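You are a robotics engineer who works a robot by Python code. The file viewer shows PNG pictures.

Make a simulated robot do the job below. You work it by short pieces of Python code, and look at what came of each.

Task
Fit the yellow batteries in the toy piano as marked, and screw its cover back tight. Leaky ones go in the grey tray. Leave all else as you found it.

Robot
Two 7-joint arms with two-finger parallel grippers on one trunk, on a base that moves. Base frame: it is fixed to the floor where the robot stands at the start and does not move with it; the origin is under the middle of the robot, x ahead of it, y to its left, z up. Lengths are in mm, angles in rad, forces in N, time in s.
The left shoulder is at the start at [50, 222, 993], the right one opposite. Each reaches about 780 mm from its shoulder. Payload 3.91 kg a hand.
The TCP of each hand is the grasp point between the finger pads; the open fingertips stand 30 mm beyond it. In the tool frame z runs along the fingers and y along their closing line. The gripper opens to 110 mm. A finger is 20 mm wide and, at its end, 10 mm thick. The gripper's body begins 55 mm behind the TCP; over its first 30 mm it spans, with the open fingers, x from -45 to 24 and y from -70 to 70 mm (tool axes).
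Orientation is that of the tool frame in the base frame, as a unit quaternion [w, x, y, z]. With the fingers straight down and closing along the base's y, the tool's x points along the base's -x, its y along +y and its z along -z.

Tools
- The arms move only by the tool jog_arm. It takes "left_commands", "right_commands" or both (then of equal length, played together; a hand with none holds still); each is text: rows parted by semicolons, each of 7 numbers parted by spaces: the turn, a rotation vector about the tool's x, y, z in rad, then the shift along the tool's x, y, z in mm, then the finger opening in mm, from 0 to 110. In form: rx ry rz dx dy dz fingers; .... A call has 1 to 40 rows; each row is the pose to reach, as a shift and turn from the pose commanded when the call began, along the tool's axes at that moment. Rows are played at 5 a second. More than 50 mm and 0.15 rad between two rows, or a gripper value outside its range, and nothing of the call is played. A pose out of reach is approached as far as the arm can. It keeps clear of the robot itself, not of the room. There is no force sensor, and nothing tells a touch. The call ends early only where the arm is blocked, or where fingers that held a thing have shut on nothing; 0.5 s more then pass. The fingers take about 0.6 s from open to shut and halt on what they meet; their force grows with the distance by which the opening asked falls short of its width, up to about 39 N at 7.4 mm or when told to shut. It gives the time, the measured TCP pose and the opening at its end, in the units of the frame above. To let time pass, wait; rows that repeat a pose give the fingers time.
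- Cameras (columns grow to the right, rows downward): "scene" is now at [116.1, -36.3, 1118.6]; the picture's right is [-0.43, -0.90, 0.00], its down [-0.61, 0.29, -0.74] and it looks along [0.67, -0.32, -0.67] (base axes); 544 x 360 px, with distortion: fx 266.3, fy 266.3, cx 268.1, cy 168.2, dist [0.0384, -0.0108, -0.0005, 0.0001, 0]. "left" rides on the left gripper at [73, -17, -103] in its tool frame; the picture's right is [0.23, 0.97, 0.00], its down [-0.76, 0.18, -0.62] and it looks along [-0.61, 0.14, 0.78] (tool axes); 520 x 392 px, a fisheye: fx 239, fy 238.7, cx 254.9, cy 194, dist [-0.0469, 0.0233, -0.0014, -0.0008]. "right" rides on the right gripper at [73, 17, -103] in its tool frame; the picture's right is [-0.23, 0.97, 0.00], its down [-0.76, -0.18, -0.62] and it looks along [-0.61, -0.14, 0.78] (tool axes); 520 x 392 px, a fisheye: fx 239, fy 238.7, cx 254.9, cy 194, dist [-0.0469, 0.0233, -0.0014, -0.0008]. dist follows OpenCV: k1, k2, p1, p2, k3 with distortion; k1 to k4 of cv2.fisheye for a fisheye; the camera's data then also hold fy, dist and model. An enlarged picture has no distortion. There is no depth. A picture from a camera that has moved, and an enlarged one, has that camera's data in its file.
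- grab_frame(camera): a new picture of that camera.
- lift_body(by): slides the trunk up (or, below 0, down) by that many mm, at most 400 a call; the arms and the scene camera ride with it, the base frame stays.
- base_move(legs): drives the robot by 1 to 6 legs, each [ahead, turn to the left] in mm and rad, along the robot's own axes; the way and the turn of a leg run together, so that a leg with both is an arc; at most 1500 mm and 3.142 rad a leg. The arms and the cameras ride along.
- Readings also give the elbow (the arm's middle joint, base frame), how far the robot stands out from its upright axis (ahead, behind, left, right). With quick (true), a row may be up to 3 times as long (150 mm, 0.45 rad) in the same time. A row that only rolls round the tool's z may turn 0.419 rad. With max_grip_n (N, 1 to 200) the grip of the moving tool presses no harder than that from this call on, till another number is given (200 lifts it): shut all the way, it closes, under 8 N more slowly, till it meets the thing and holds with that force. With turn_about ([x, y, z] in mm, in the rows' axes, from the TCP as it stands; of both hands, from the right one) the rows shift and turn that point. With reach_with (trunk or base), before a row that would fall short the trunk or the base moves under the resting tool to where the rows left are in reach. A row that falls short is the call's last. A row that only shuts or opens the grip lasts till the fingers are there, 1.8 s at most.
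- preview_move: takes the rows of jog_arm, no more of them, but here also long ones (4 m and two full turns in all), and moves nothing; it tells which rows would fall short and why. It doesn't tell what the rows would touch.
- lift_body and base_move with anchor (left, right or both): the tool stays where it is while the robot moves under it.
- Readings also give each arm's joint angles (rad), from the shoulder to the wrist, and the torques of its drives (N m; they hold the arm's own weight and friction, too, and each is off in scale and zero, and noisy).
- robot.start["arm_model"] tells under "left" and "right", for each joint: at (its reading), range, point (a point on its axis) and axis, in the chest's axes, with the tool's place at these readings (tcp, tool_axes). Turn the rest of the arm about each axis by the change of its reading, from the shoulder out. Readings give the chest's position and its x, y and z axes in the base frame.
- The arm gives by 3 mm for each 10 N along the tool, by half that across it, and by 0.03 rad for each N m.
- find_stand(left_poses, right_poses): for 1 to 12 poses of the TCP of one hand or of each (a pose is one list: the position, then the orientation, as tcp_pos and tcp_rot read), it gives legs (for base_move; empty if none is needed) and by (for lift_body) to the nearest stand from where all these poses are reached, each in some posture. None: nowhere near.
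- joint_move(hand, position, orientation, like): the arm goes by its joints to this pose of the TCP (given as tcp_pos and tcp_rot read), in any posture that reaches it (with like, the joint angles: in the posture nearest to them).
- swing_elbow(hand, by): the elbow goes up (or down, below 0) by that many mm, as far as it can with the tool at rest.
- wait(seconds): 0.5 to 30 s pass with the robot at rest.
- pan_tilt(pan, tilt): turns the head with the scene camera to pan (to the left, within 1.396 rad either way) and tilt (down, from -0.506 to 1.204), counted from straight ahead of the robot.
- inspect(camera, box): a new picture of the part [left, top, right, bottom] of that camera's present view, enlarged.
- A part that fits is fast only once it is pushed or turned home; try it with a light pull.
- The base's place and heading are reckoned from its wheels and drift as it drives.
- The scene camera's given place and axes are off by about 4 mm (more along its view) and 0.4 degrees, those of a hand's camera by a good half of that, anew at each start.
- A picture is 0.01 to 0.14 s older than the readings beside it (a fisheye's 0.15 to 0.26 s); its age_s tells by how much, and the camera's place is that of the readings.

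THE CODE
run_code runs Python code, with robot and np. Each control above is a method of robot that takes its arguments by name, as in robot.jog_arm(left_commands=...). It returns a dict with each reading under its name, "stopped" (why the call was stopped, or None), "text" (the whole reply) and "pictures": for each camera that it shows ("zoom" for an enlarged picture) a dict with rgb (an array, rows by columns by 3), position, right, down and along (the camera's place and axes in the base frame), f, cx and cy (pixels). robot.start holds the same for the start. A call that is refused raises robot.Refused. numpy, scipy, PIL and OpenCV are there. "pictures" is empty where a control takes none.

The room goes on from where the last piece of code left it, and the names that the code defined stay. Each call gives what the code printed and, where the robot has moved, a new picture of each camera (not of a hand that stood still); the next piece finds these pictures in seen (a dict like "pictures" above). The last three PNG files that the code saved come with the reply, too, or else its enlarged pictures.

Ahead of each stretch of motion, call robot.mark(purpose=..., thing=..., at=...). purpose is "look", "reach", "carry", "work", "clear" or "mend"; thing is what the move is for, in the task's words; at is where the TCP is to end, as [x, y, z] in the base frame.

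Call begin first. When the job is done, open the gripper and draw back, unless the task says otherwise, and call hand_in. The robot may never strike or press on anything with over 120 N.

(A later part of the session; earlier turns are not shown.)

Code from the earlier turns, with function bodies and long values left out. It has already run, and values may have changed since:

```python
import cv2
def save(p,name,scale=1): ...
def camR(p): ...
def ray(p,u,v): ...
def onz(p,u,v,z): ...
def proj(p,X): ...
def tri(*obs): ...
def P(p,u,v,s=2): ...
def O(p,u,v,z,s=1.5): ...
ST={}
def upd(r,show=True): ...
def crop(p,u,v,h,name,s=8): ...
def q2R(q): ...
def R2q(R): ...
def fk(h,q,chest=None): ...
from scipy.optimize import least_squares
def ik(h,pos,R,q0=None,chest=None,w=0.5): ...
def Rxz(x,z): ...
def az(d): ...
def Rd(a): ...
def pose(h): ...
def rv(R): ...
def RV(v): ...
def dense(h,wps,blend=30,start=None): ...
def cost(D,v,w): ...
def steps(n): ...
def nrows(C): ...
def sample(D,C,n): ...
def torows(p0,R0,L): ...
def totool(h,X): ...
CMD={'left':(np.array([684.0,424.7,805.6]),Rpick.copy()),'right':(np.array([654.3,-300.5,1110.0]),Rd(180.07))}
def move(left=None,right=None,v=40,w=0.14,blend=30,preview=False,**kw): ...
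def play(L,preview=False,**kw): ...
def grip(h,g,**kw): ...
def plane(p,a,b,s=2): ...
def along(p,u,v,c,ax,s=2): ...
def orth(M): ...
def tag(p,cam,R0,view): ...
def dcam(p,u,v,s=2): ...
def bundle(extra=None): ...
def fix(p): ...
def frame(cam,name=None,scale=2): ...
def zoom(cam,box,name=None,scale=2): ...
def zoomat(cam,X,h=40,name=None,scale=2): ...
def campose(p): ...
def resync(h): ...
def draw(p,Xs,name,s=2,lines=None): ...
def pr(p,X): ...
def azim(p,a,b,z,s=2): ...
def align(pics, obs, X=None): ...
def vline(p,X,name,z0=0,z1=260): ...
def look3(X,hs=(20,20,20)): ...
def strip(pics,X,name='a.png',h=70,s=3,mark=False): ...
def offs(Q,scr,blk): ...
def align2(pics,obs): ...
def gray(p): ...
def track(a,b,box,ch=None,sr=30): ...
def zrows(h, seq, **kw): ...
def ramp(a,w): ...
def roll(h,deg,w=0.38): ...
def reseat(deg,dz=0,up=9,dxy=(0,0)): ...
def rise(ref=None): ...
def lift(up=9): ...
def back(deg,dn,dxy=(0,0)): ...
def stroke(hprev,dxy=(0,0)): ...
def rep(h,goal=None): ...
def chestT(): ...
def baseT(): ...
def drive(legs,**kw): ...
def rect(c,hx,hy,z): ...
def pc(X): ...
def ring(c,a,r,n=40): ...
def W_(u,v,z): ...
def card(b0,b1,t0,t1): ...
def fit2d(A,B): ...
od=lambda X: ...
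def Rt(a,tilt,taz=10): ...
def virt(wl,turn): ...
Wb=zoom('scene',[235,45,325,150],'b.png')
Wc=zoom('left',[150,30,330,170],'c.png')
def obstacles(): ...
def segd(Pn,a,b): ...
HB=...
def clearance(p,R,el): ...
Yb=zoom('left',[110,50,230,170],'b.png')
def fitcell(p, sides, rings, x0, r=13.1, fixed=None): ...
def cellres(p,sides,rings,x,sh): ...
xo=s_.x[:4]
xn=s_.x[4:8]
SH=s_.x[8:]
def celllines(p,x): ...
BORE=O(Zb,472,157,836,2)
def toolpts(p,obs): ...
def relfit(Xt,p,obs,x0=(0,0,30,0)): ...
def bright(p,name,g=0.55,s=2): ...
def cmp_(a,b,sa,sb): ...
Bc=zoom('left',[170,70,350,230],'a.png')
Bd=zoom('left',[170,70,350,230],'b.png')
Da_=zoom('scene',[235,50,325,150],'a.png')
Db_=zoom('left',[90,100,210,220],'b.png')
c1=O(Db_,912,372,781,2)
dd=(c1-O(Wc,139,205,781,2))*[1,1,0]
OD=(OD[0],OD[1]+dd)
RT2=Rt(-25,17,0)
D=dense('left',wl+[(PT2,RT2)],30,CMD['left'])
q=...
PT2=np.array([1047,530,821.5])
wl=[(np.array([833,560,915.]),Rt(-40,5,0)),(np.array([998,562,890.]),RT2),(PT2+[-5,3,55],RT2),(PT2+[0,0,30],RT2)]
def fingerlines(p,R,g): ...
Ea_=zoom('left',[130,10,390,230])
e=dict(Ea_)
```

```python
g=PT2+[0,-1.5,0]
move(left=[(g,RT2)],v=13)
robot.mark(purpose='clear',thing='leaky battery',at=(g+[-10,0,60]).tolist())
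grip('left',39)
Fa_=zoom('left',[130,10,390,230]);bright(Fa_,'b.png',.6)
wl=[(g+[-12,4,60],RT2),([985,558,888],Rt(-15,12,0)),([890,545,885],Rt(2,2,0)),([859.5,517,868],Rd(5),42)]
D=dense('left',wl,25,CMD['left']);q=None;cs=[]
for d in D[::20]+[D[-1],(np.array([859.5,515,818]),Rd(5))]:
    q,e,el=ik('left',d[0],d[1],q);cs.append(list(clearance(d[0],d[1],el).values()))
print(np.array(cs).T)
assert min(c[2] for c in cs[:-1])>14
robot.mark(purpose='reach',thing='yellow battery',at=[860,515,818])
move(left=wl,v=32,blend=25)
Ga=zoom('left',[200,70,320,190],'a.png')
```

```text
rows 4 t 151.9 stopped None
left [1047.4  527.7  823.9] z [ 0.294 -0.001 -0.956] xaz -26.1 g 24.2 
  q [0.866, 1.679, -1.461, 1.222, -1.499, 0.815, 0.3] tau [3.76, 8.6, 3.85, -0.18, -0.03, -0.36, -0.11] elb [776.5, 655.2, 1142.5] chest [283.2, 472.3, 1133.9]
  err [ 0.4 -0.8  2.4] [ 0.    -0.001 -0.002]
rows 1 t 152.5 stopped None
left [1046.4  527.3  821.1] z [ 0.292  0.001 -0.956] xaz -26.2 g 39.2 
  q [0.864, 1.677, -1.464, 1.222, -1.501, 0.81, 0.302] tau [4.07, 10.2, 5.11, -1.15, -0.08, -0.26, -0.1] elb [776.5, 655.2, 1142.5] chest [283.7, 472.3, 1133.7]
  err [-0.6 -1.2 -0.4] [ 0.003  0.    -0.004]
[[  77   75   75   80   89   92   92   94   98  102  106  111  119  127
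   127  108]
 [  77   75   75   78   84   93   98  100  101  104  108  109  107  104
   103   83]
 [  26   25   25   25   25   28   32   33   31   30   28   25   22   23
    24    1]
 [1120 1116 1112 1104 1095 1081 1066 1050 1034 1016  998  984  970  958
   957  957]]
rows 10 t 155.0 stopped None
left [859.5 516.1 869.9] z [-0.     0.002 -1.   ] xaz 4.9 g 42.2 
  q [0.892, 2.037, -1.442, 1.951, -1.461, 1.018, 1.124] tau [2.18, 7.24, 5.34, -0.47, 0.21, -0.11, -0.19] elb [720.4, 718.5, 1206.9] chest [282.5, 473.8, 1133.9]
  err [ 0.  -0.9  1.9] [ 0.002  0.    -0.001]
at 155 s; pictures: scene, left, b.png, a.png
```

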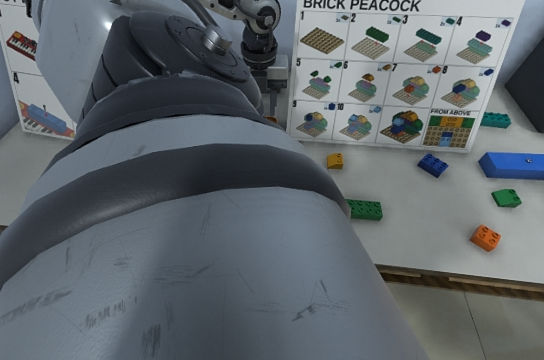

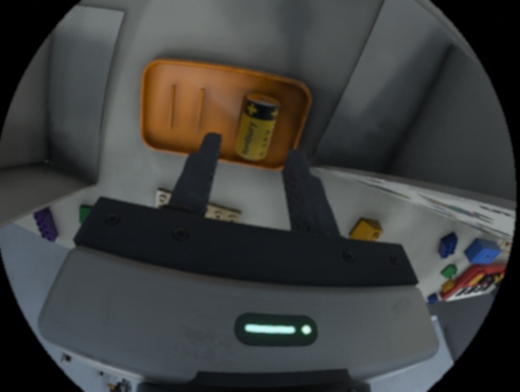

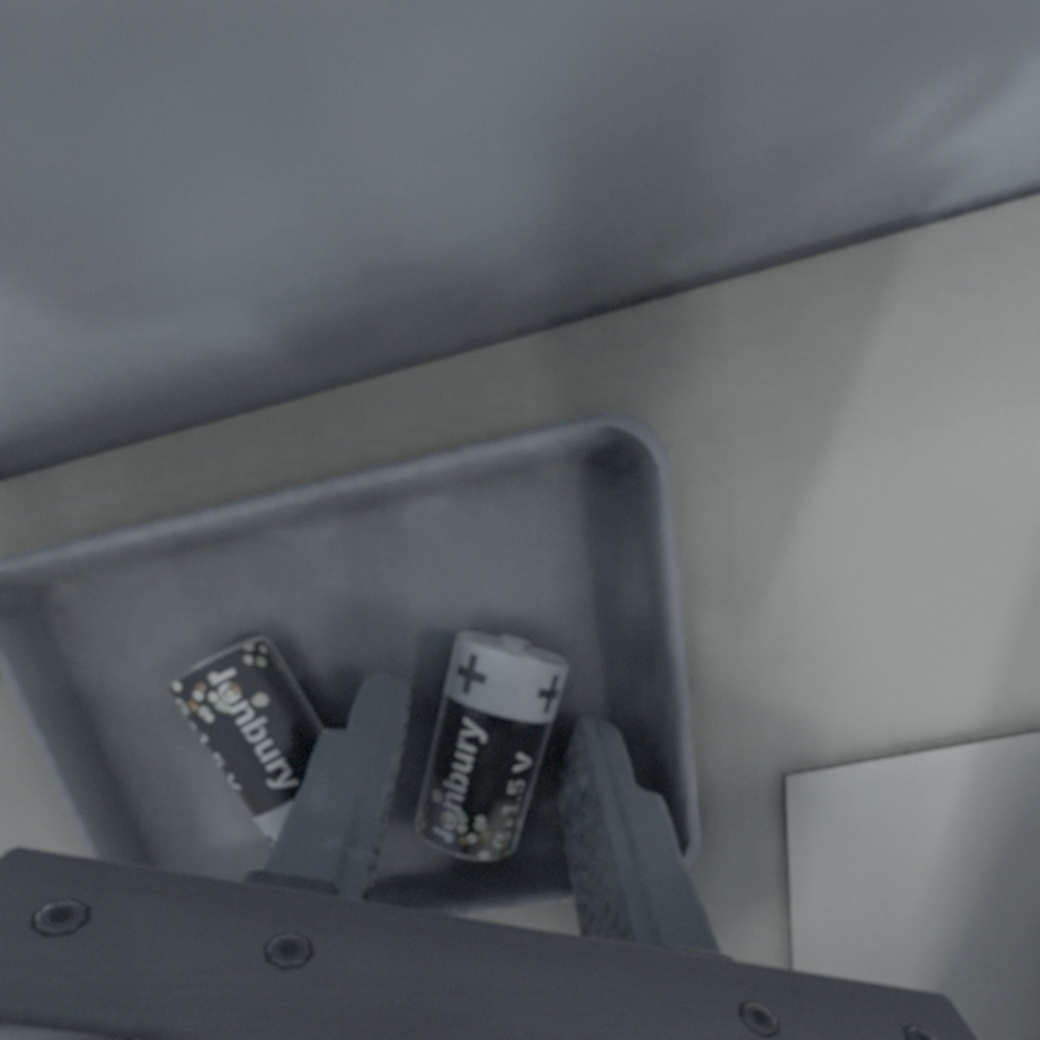

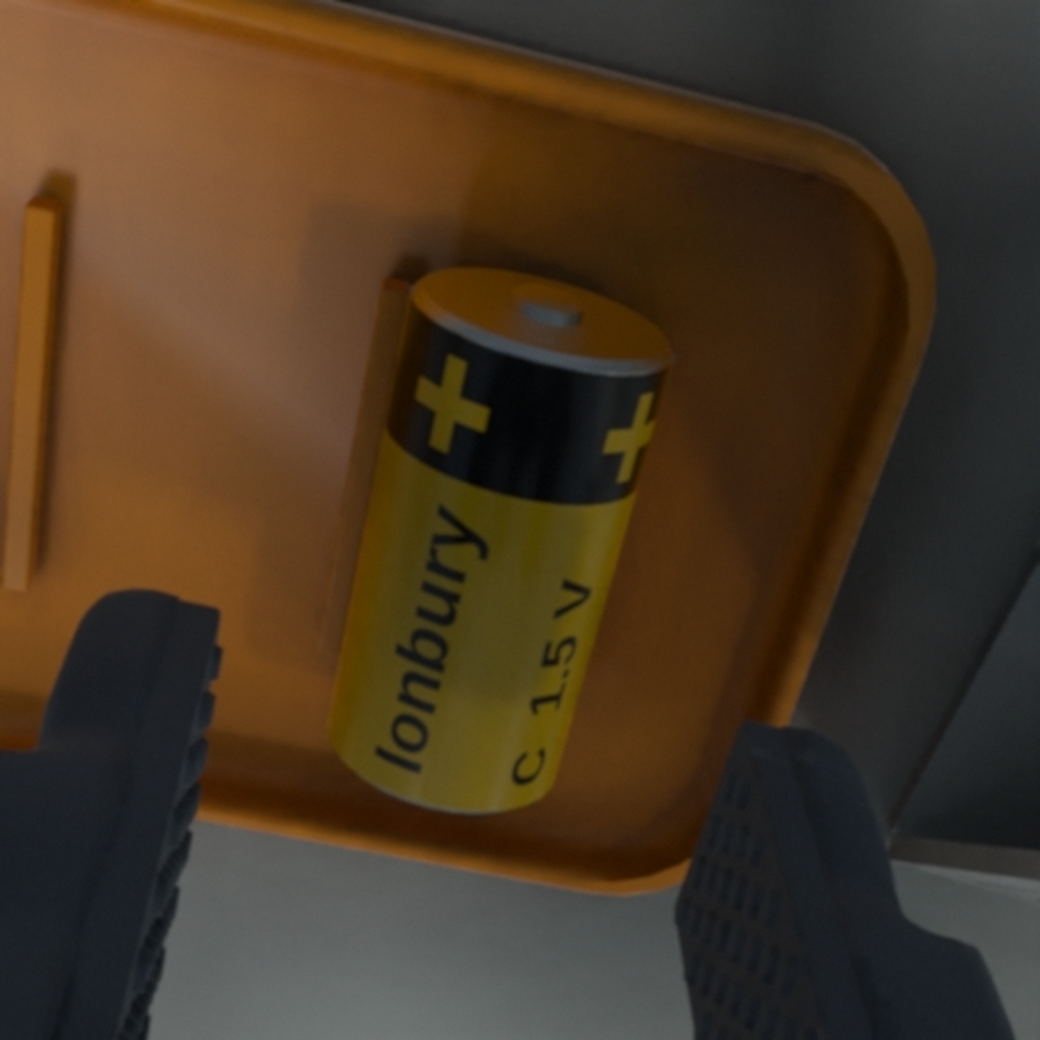

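```python
Dn3=(Ga,[(407,315),(386,432),(355,600),(329,732),(671,370),(637,490),(595,640),(556,780)],{'band':[(415,458),(470,484),(535,501),(595,505)],'neg':[(362,780),(420,806),(480,813),(530,804)],'top':[(460,267),(540,276),(615,301)],'lab':[(455,337),(525,362),(595,375),(645,376)]})
s_=least_squares(lambda x:cellres(*Dn3,x,SH),[0,0,70,0.]);x3=s_.x;print(x3,s_.fun.std(),'first',xn)
p,R=CMD['left'];cellW=p+R@np.array([x3[0]-0.7-0.6,x3[1]-0.85,x3[2]+1.5])
RY2=R@RV([0,0,x3[3]+0.005])@RV([np.radians(-4),0,0]);print(RY2[:,2],cellW)
g=cellW-RY2[:,2]*21.8
HB[0]=((-24,24),(-60,60),(-125,-77));HB.append(((-25,25),(-53,53),(-77,-55)))
print(g,clearance(g,RY2,np.array(ST['left_elbow'])))
assert RY2[1,2]<0 and 816<g[2]<820
robot.mark(purpose='reach',thing='yellow battery',at=g.tolist())
move(left=[(g-RY2[:,2]*25,RY2,38),(g,RY2,38)],v=20,blend=10)
Gb=zoom('left',[170,70,350,230]);draw(Gb,[],'a.png',lines=celllines(Gb,[-0.2,0.84,21.8,0]))
```

```text
[ 3.973  3.198 70.724 -0.013] 0.13741683877021124 first [ 4.394 -2.395 69.892 -0.008]
[ 0.007 -0.069 -0.998] [862.367 514.894 795.776]
[862.223 516.408 817.522] {'fore': 106, 'wrist': 89, 'hand': 13, 'xmax': 959}
rows 4 t 156.3 stopped None
left [861.5 514.5 817.3] z [ 0.005 -0.064 -0.998] xaz 5.4 g 38.3 
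  q [0.873, 1.958, -1.587, 1.885, -1.473, 0.801, 1.105] tau [2.25, 7.41, 5.3, 0.37, -0.03, -0.03, -0.1] elb [733.8, 705.4, 1192.8] chest [282.5, 473.8, 1133.9]
  err [-0.723 -1.908 -0.222] [ 0.006  0.002 -0.001]
at 156 s; pictures: scene, left, a.png
```

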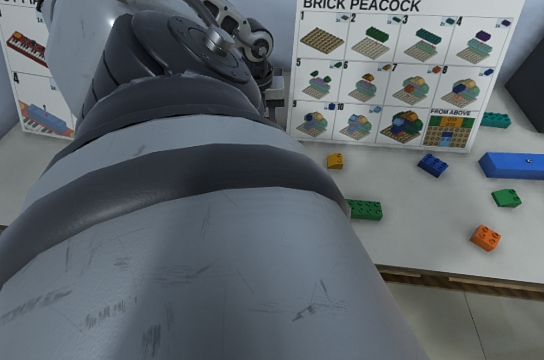

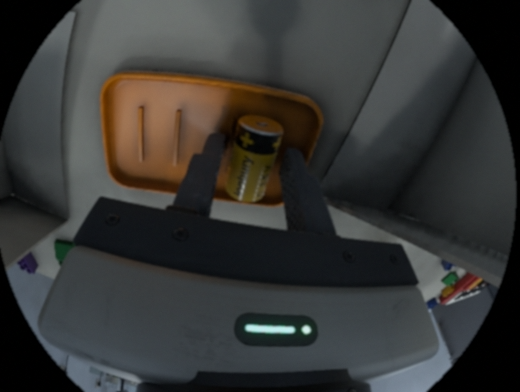

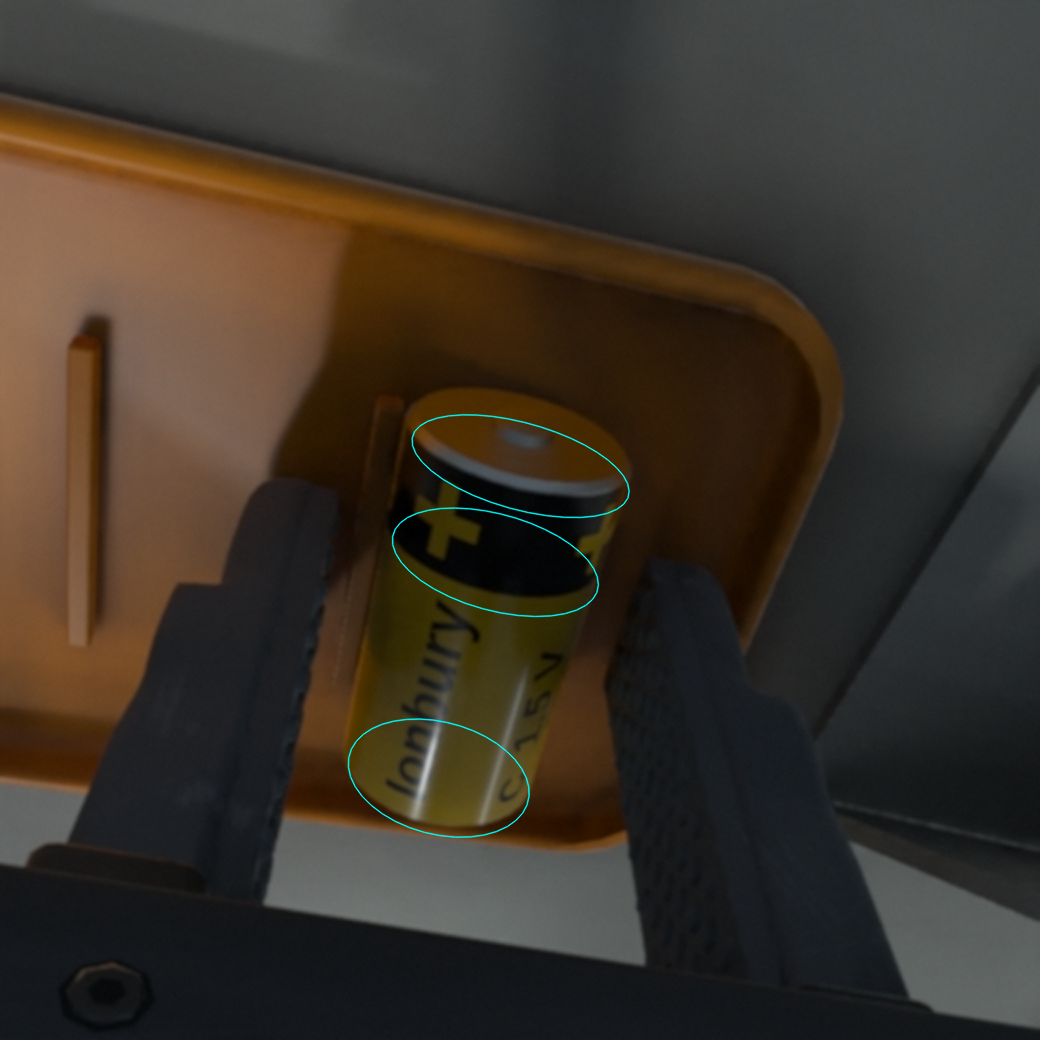

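```python
Dn4=(Gb,[(400,445),(385,535),(343,750),(630,490),(598,585),(533,790)],{'band':[(420,568),(480,589),(540,596),(580,591)],'neg':[(390,813),(450,828),(500,819)],'top':[(460,387),(530,393),(595,420)],'lab':[(440,462),(500,487),(560,497),(610,493)]})
s_=least_squares(lambda x:cellres(*Dn4,x,SH),[0,0,20,0.]);x4=s_.x;print(x4,s_.fun.std())
g=g+RY2@np.array([np.clip(x4[0]-0.3,0,3.5),np.clip(x4[1]-.85,-1,1),np.clip(x4[2]-20.5,-2.5,0)])
play({'left':[(g,RY2,33),(g,RY2,0)]})
Gc=zoom('left',[170,70,350,230])
bp,bR=baseT();CARRY=bp+bR@np.array([290,430,922.]);RCAR=bR@Rd(3)
wl=[(g+[-8,6,60],RY2),(CARRY,RCAR)]
D=dense('left',wl,25,CMD['left']);cl=[clearance(d[0],d[1],np.array([730,700,1200.]))['hand'] for d in D[::15]];print(cl)
assert min(cl)>=10
robot.mark(purpose='carry',thing='yellow battery',at=[720,-213,843])
move(left=wl,v=30,blend=25)
Gd=zoom('left',[170,70,350,230],'a.png')
print(track(Gc,Gd,(200,245,300,400)))
assert ST['left_grip_width']>20
drive([[0,-0.43],[330,0]])
Ha=zoom('left',[230,0,370,70],'b.png');Hb=zoomat('scene',BORE,40,'c.png')
```

```text
[ 3.457 -0.079 18.843 -0.007] 0.23735409045647712
rows 2 t 157.1 stopped None
left [866.1 515.4 818.6] z [ 0.005 -0.066 -0.998] xaz 5.4 g 24.1 
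  q [0.874, 1.957, -1.583, 1.871, -1.461, 0.808, 1.087] tau [2.58, 7.93, 5.09, 0.14, 0.13, -0.09, -0.15] elb [734.1, 706.3, 1189.4] chest [282.5, 473.8, 1133.9]
  err [ 0.833 -2.344 -0.511] [ 0.004  0.001 -0.001]
[12, 18, 23, 30, 30, 27, 24, 23, 24, 28, 19, 17, 18, 18, 18, 22, 27, 31, 36, 39, 42, 44, 47, 50, 53, 56, 59]
rows 12 t 160.0 stopped None
left [794.6 390.  922.3] z [-0.002 -0.003 -1.   ] xaz -61.6 g 24.1 
  q [0.915, 1.78, -1.08, 2.136, -1.543, 1.37, 0.443] tau [5.29, 5.98, 5.64, 0.13, -0.02, -0.07, -0.19] elb [763.8, 672.8, 1167.6] chest [282.6, 473.8, 1134.2]
  err [ 0.51  -1.947  0.3  ] [-0.003  0.002  0.006]
(array([ 0.678, -0.252]), 0.7002171874046326)
t 163.3 stopped: None
left [721.3, -137.0, 921.6] [-0.001, 0.732, -0.681, 0.0] g 24.1 q [0.913, 1.778, -1.077, 2.136, -1.548, 1.374, 0.443] tau [4.89, 6.8, 5.59, 0.52, 0.1, 0.04, -0.17] elb [803.8, 134.1, 1168.2]
right [40.8, -255.6, 1076.9] [-0.004, 0.688, 0.726, 0.002] g 29.2 q [-0.742, 2.21, 0.983, 1.899, -1.096, 1.546, -2.36] tau [11.27, 3.97, 5.87, -1.48, 0.06, 0.0, 0.0] elb [-162.1, -49.1, 1266.4]
base [289.3, 147.6, -1.555] chest [286.9, 144.7, 1133.6] out [448.0, 293.0, 578.0, 524.0]
left meas-cmd [-0.098 -0.016  0.642] [-1.863  0.809  2.128] [-0.    -0.001 -0.001]
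right meas-cmd [-0.083  1.43  -0.305] [-0.342  0.648 -0.153] [0.001 0.001 0.001]
at 163 s; pictures: scene, right, left, a.png, b.png, c.png
```

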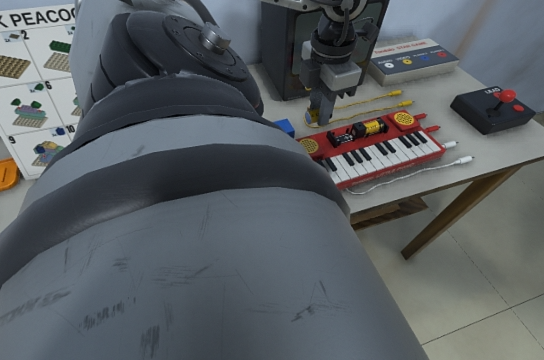

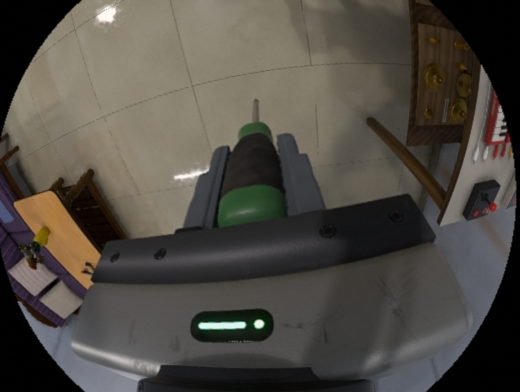

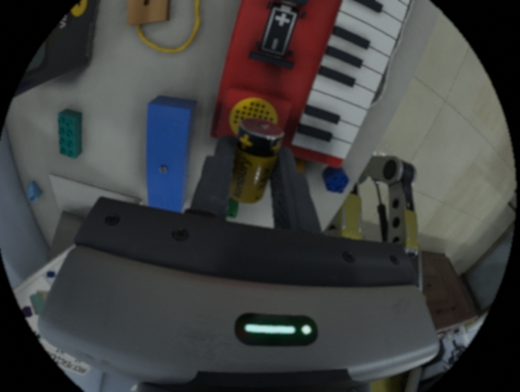

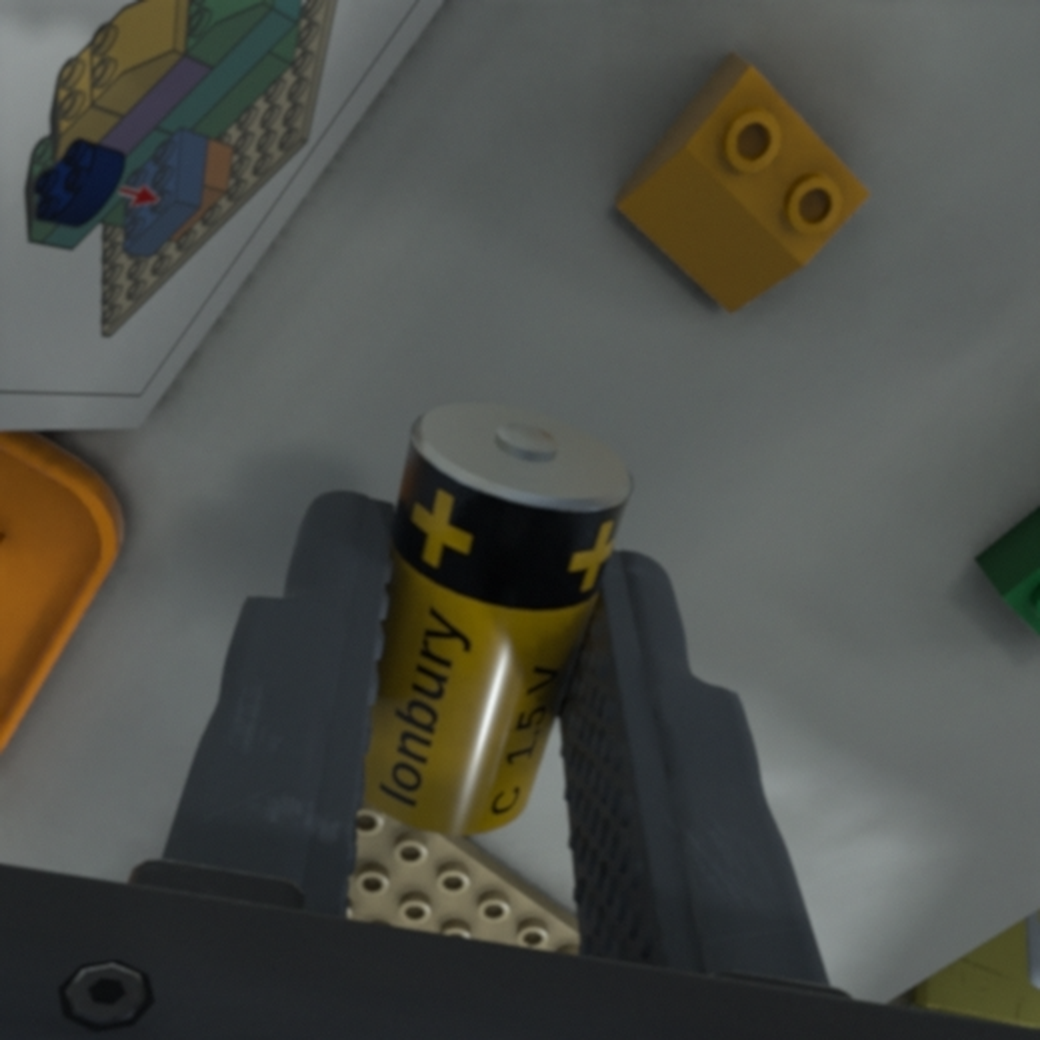

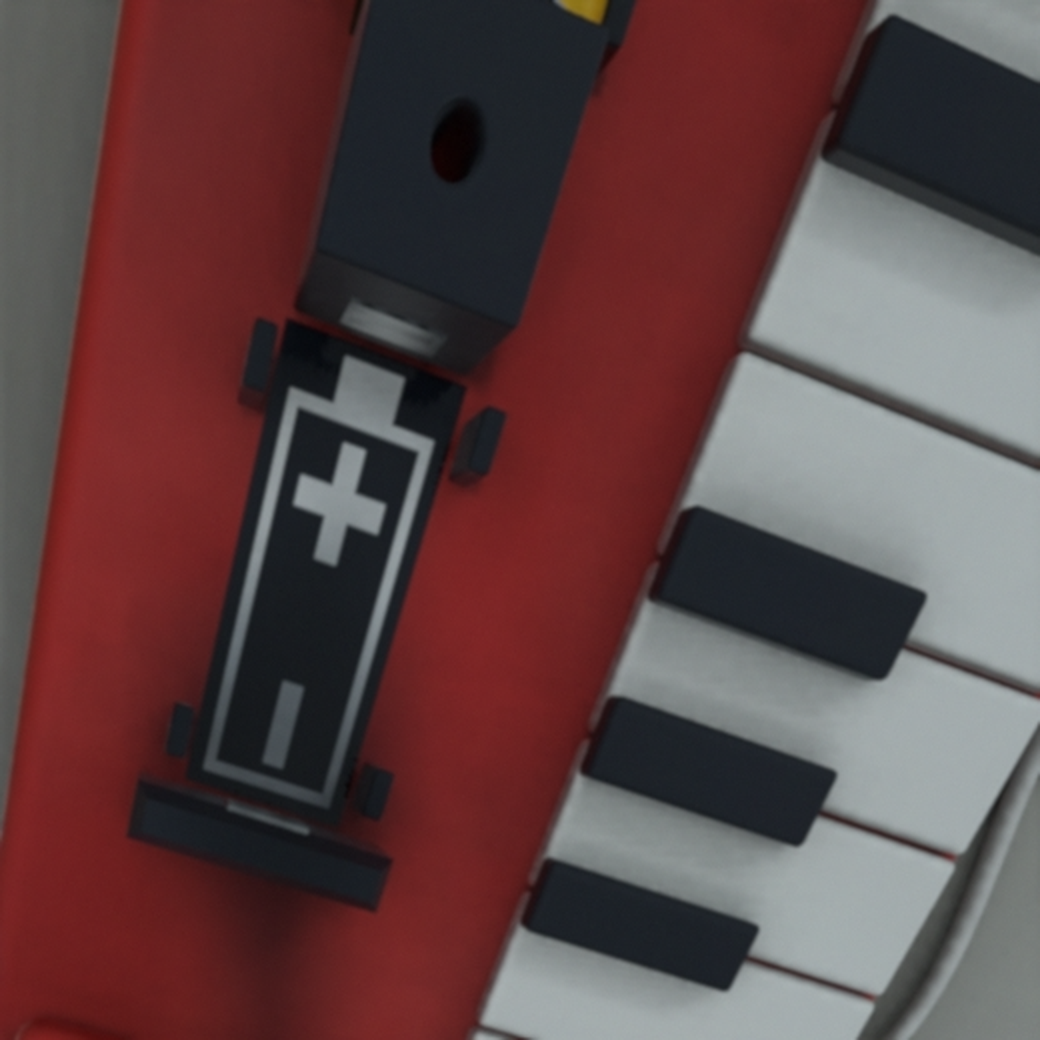

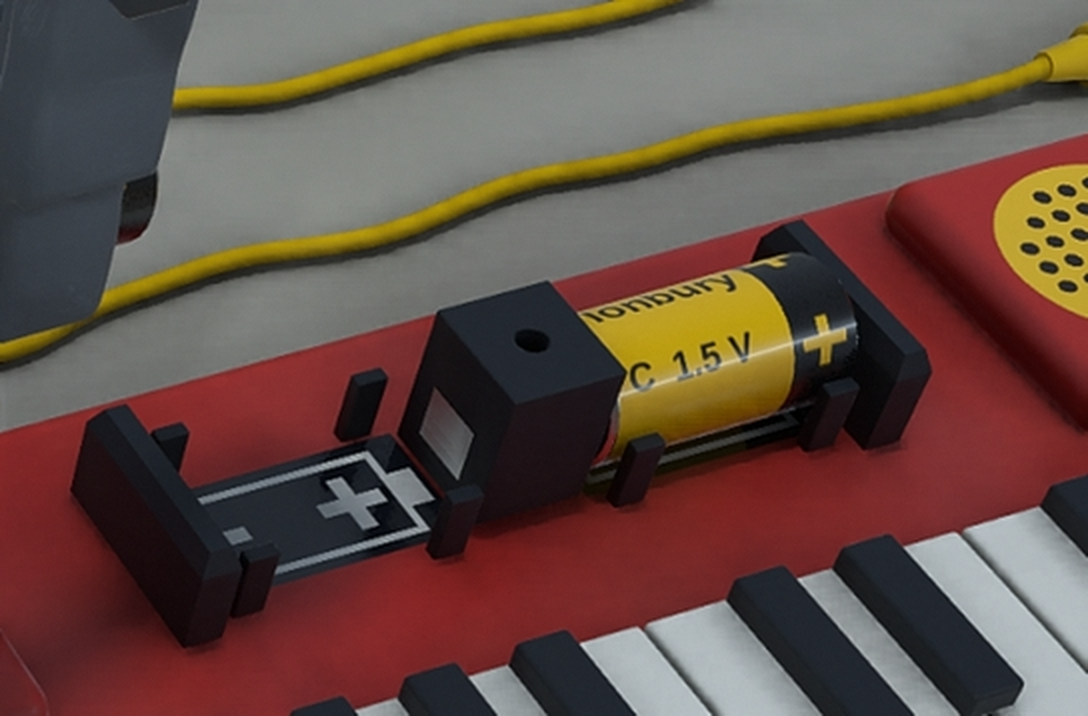

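```python
print(tri(P(Hb,532,341),P(Ha,459,140)))
BORE=O(Ha,459,140,837,2);BORE[2]=836;YAW=azim(Ha,(472,1036),(872,3),812);U=az(YAW);V=az(YAW+90);print(BORE,YAW,azim(Hb,(186,648),(903,440),809.5))
slotc=(O(Ha,376,353,810,2)+O(Ha,265,798,810,2))/2;print('slot',slotc,pc(slotc),campose(Ha)[0]-CMD['left'][0])
RB=Rd(YAW+0.2);slot=np.array([slotc[0],slotc[1],842.5])
robot.mark(purpose='carry',thing='yellow battery',at=slot.tolist())
move(left=[(slot+[0,18,55],RB),(slot+[0,0,31],RB)],v=28,blend=18)
Ia=zoom('left',[170,70,350,230],'a.png');Ib=zoomat('scene',slot-[0,0,10],30,'b.png')
```

```text
(array([ 725.455, -253.025,  836.051]), [4.82, 4.82])
[ 723.17  -257.176  836.   ] -87.07955550158474 -87.09271356193788
slot [ 721.627 -220.817  810.   ] [-36.391   0.312 810.   ] [-1.21   0.545  1.205]
rows 5 t 164.7 stopped None
left [ 721.2 -219.2  874.9] z [-0.     0.003 -1.   ] xaz -86.6 g 24.1 
  q [0.883, 1.429, -1.045, 1.826, -1.7, 1.442, 0.419] tau [8.21, 6.67, 6.5, 1.67, 0.07, -0.12, -0.24] elb [803.1, 55.4, 1103.4] chest [286.4, 147.0, 1133.9]
  err [-0.427  1.617  1.4  ] [0.003 0.    0.005]
at 165 s; pictures: scene, left, a.png, b.png
```

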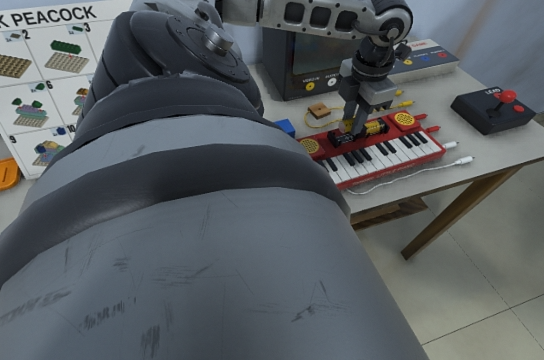

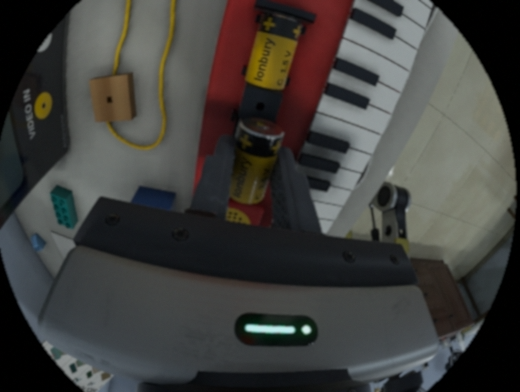

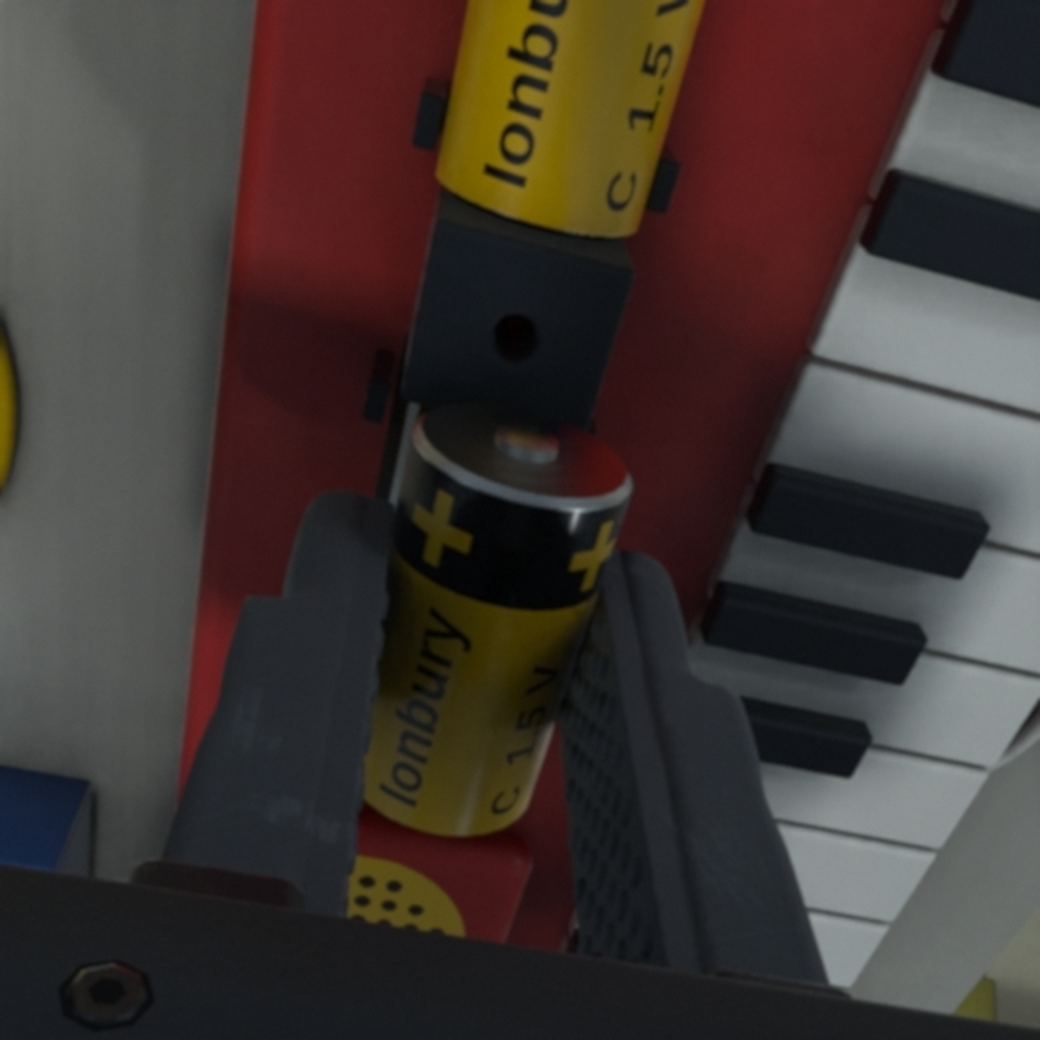

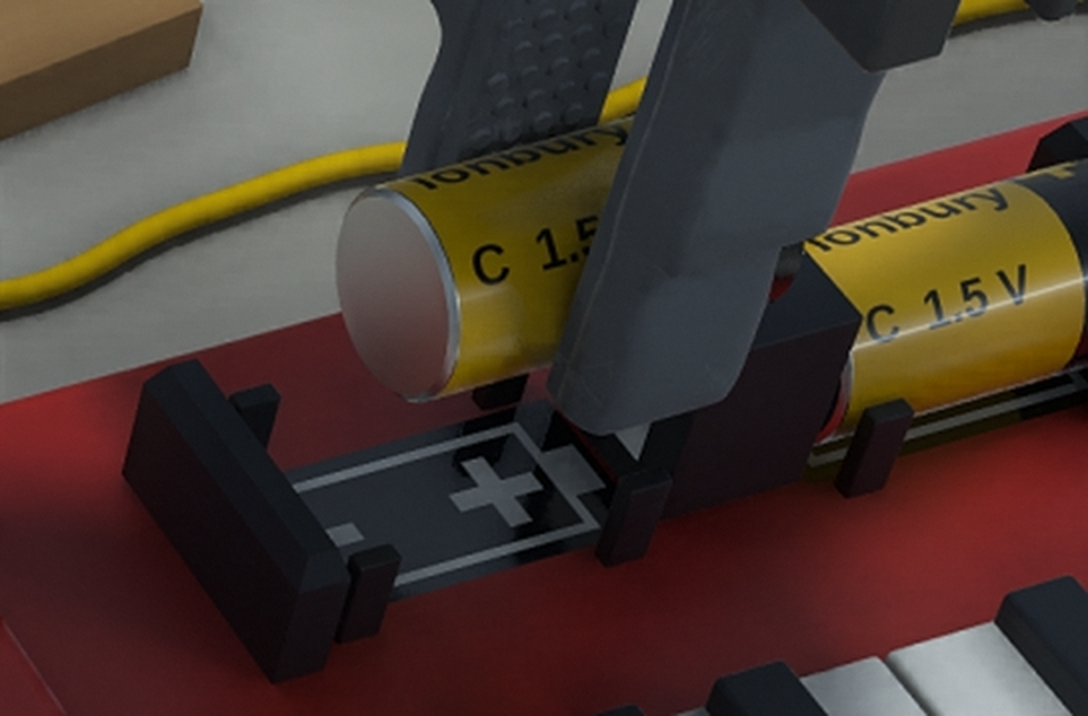

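```python
XT2=toolpts(Bc,[(567,383,836),(717,300,836),(468,234,836),(425,455,836),(915,392,812.2),(437,144,821.5),(751,224,821.5),(1007,770,817.5),(940,872,817.5),(971,833,817.5)])
x=relfit(XT2,Ia,[(516,337),(633,270),(437,219),(405,397),(809,356),(415,144),(667,213),(902,685),(850,777),(872,739)])
Do2=(Bd,[(404,460),(391,548),(629,500),(601,590),(532,788)],{'band':[(420,583),(480,605),(540,612),(580,606)],'neg':[(400,820),(455,836),(500,828)],'top':[(450,405),(590,436)],'lab':[(440,472),(500,497),(560,507),(605,506)]})
Dn5=(Gd,[(404,460),(393,545),(630,500),(602,590),(532,788)],{'band':[(420,578),(480,602),(540,609),(580,603)],'neg':[(400,823),(455,836),(500,828)],'top':[(450,403),(520,406),(590,431)],'lab':[(440,473),(500,500),(560,512),(605,509)]})
f_=lambda D:least_squares(lambda x:np.r_[cellres(*D,x,SH),(x[1]-xo[1])/.1],[0,0,20,0.]).x
xo2=f_(Do2);xn5=f_(Dn5);print(xo2,xn5)
mv=RV([0,0,x[3]])@xo2[:3]+x[:3]-xn5[:3];print('move',mv,'bore rel old cell',XT2[0]-xo2[:3])
(q,),_=align([Ib],[(862,319)],W_(10.5,-11.8,836))
o,d=ray(*P(q,394,294));X=o+d*(((BORE-o)@V)+mv[1])/(d@V);print('neg face',pc(X),'wall foot',pc(O(q,274,683,809.5,2)),'plus',pc(O(q,497,491,809.7,2)))
```

```text
shift in tool [-6.486 -2.909 32.11 ] yaw 0.0101 res px [ 1.  1.  1.  2. -0. -2. -2. -1.  2. -1. -1.  2. -0.  0. -1. -1. -1. -1.
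  1.  2.]
[ 0.859  0.84  20.849 -0.007] [ 1.166  0.838 20.449 -0.004]
move [-6.801 -2.899 32.51 ] bore rel old cell [ 35.112   0.519 -12.771]
neg face [-54.182  -2.899 853.112] wall foot [-70.46  -20.657 809.5  ] plus [-27.71  -1.38 809.7 ]
at 165 s; pictures: none, as the robot has not moved
```

```python
Ia2=zoom('left',[170,70,350,230]);t_=track(Ia,Ia2,(200,60,500,200));print(t_);assert abs(t_[0]).max()<1
p,R=CMD['left'];RB=R@RV([0,0,0.008]);SEAT2=p+R@np.array([-7.0,-2.9,32.2])
play({'left':[(SEAT2+RB@np.array([3,1.3,-32]),RB,0)]+[(SEAT2+[0,0,dz],RB,0) for dz in(31,27.5)]})
Ic=zoom('left',[170,70,350,230]);Id=zoomat('scene',slot-[0,0,10],30,'b.png')
def autofit(ref,refobs,Xt,p,x0,h=13):
    pt,R=campose(p);pred=proj(p,(Xt@RV([0,0,x0[3]]).T+np.array(x0[:3]))@R.T+pt);obs=[]
    A=gray(ref);B_=gray(p)
    for (u,v),(pu,pv) in zip(refobs,pred):
        T=cv2.getRectSubPix(A,(2*h+1,2*h+1),((u+.5)/2-.5,(v+.5)/2-.5));S=cv2.getRectSubPix(B_,(2*h+21,2*h+21),(float(pu),float(pv)))
        m=cv2.resize(cv2.matchTemplate(S,T,cv2.TM_CCOEFF_NORMED),None,fx=5,fy=5,interpolation=cv2.INTER_CUBIC);_,sc,_,(a,b)=cv2.minMaxLoc(m)
        obs.append(((pu+(a-52)/5+.5)*2-.5,(pv+(b-52)/5+.5)*2-.5))
    return relfit(Xt,p,obs,x0)
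IAO=[(516,337),(633,270),(437,219),(405,397),(809,356),(415,144),(667,213),(902,685),(850,777),(872,739)]
k=[0,1,2,4,5,6,7,8,9]
x=autofit(Ia,[IAO[i] for i in k],XT2[k],Ic,(0.4,0,27.3,0.))
print('move',RV([0,0,x[3]])@xo2[:3]+x[:3]-xn5[:3]);save(Ic,'a.png',2)
```

```text
(array([-0.001, -0.004]), 0.9999261498451233)
rows 3 t 165.8 stopped None
left [ 724.  -211.2  868.8] z [ 0. -0. -1.] xaz -87.1 g 24.1 
  q [0.862, 1.457, -1.054, 1.843, -1.695, 1.408, 0.407] tau [7.37, 5.92, 6.34, 1.32, 0.05, -0.09, -0.21] elb [804.1, 62.0, 1108.3] chest [286.4, 146.9, 1133.9]
  err [-0.142  2.469  0.   ] [0.    0.    0.004]
shift in tool [ 1.565  0.082 27.227] yaw 0.0013 res px [-0.  3. -0.  3.  1. -2.  2. -1. -2. -0.  1. -1. -2. -2. -2. -1.  2.  0.]
move [ 1.257  0.084 27.628]
at 166 s; pictures: scene, left, b.png, a.png
```

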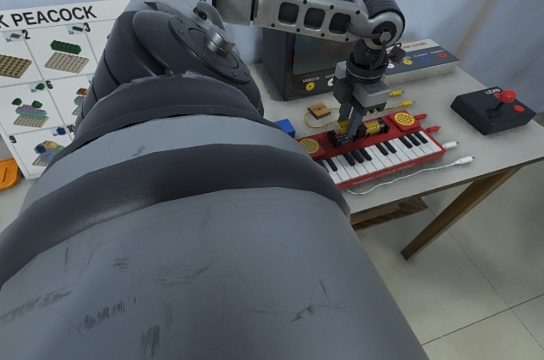

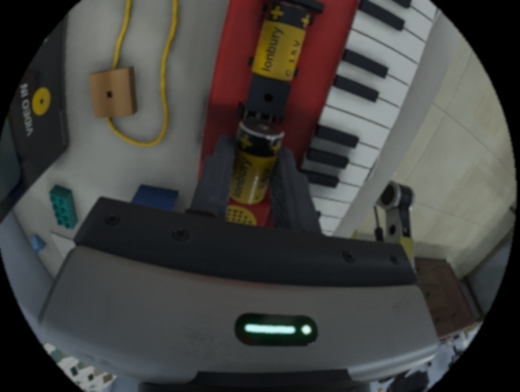

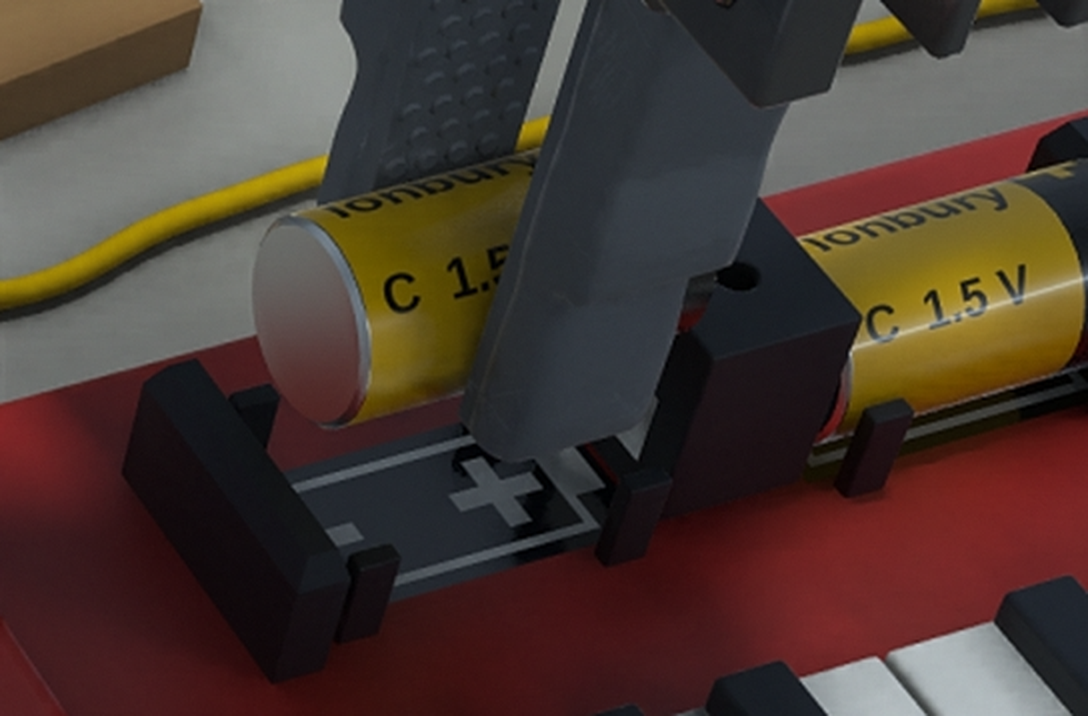

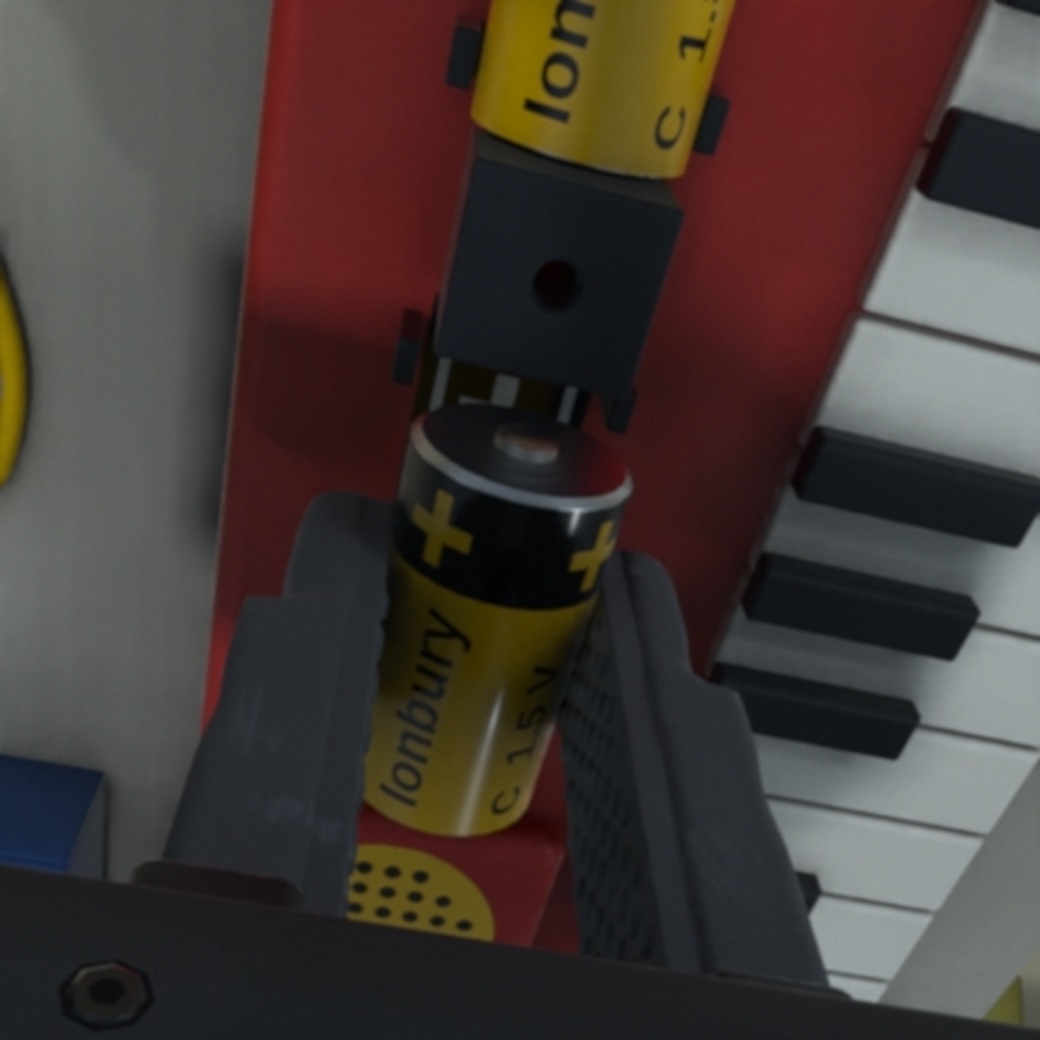

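```python
SEAT2=SEAT2+RB@np.array([1.0,0.05,0])
play({'left':[(SEAT2+[0,0,dz],RB,0) for dz in(25,20,15.5,12.5)]})
Ie=zoom('left',[170,70,350,230])
BCO=[(567,383),(717,300),(468,234),(425,455),(915,392),(437,144),(751,224),(1007,770),(940,872),(971,833)]
k=[0,1,2,4,5,6,8,9]
x=autofit(Bc,[BCO[i] for i in k],XT2[k],Ie,(0.5,0,12.3,0.));mv=RV([0,0,x[3]])@xo2[:3]+x[:3]-xn5[:3];print('move',mv,track(Gd,Ie,(200,240,240,290)))
if abs(mv[0])<1.3 and abs(mv[1])<1.2 and mv[2]<14.5:
    SEAT2=SEAT2+RB@np.array([mv[0]*.7,mv[1]*.7,0])
    robot.mark(purpose='work',thing='yellow battery',at=(SEAT2-[0,0,6]).tolist())
    play({'left':[(SEAT2+[0,0,dz],RB,0) for dz in(10,7,4,1,-2,-4.5,-6.5)]})
If=zoom('left',[170,70,350,230]);Ig=zoomat('scene',slot-[0,0,10],30,'b.png')
pt,R=campose(If);draw(If,(XT2+xn5[:3]-xo2[:3])@R.T+pt,'a.png')
x=autofit(Bc,[BCO[i] for i in k],XT2[k],If,(0.3,0,0,0.));print('move',RV([0,0,x[3]])@xo2[:3]+x[:3]-xn5[:3],track(Gd,If,(200,240,240,290)))
```

```text
rows 4 t 166.9 stopped None
left [ 724.6 -213.4  853.2] z [ 0. -0. -1.] xaz -87.1 g 24.1 
  q [0.836, 1.44, -1.07, 1.824, -1.717, 1.372, 0.407] tau [7.99, 6.11, 6.59, 1.74, -0.02, -0.1, -0.1] elb [804.0, 60.5, 1104.7] chest [286.4, 146.9, 1133.9]
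  err [ 0.461  1.27  -0.6  ] [0.    0.    0.004]
shift in tool [ 0.369 -0.051 11.219] yaw 0.0029 res px [-0.  0.  0.  0.  0. -3.  1.  0. -0.  2. -1.  1.  1.  1. -0. -1.]
move [ 0.06  -0.047 11.619] (array([-0.049,  0.068]), 0.9516969919204712)
rows 7 t 168.6 stopped None
left [ 723.9 -212.9  841.8] z [ 0.001  0.001 -1.   ] xaz -87.1 g 24.1 
  q [0.817, 1.422, -1.082, 1.803, -1.733, 1.344, 0.403] tau [5.74, 4.79, 3.64, 0.07, -0.52, -0.94, -0.16] elb [803.1, 56.7, 1100.8] chest [286.4, 147.8, 1134.1]
  err [-0.273  1.811  7.   ] [ 0.001 -0.001  0.004]
shift in tool [ 0.367 -0.516 -1.417] yaw 0.0035 res px [ 0.  0.  0.  1. -0.  1.  1. -0. -1. -1.  1.  0. -1. -1. -0. -1.]
move [ 0.058 -0.512 -1.016] (array([-0.226,  0.302]), 0.9153468012809753)
at 169 s; pictures: scene, left, b.png, a.png
```

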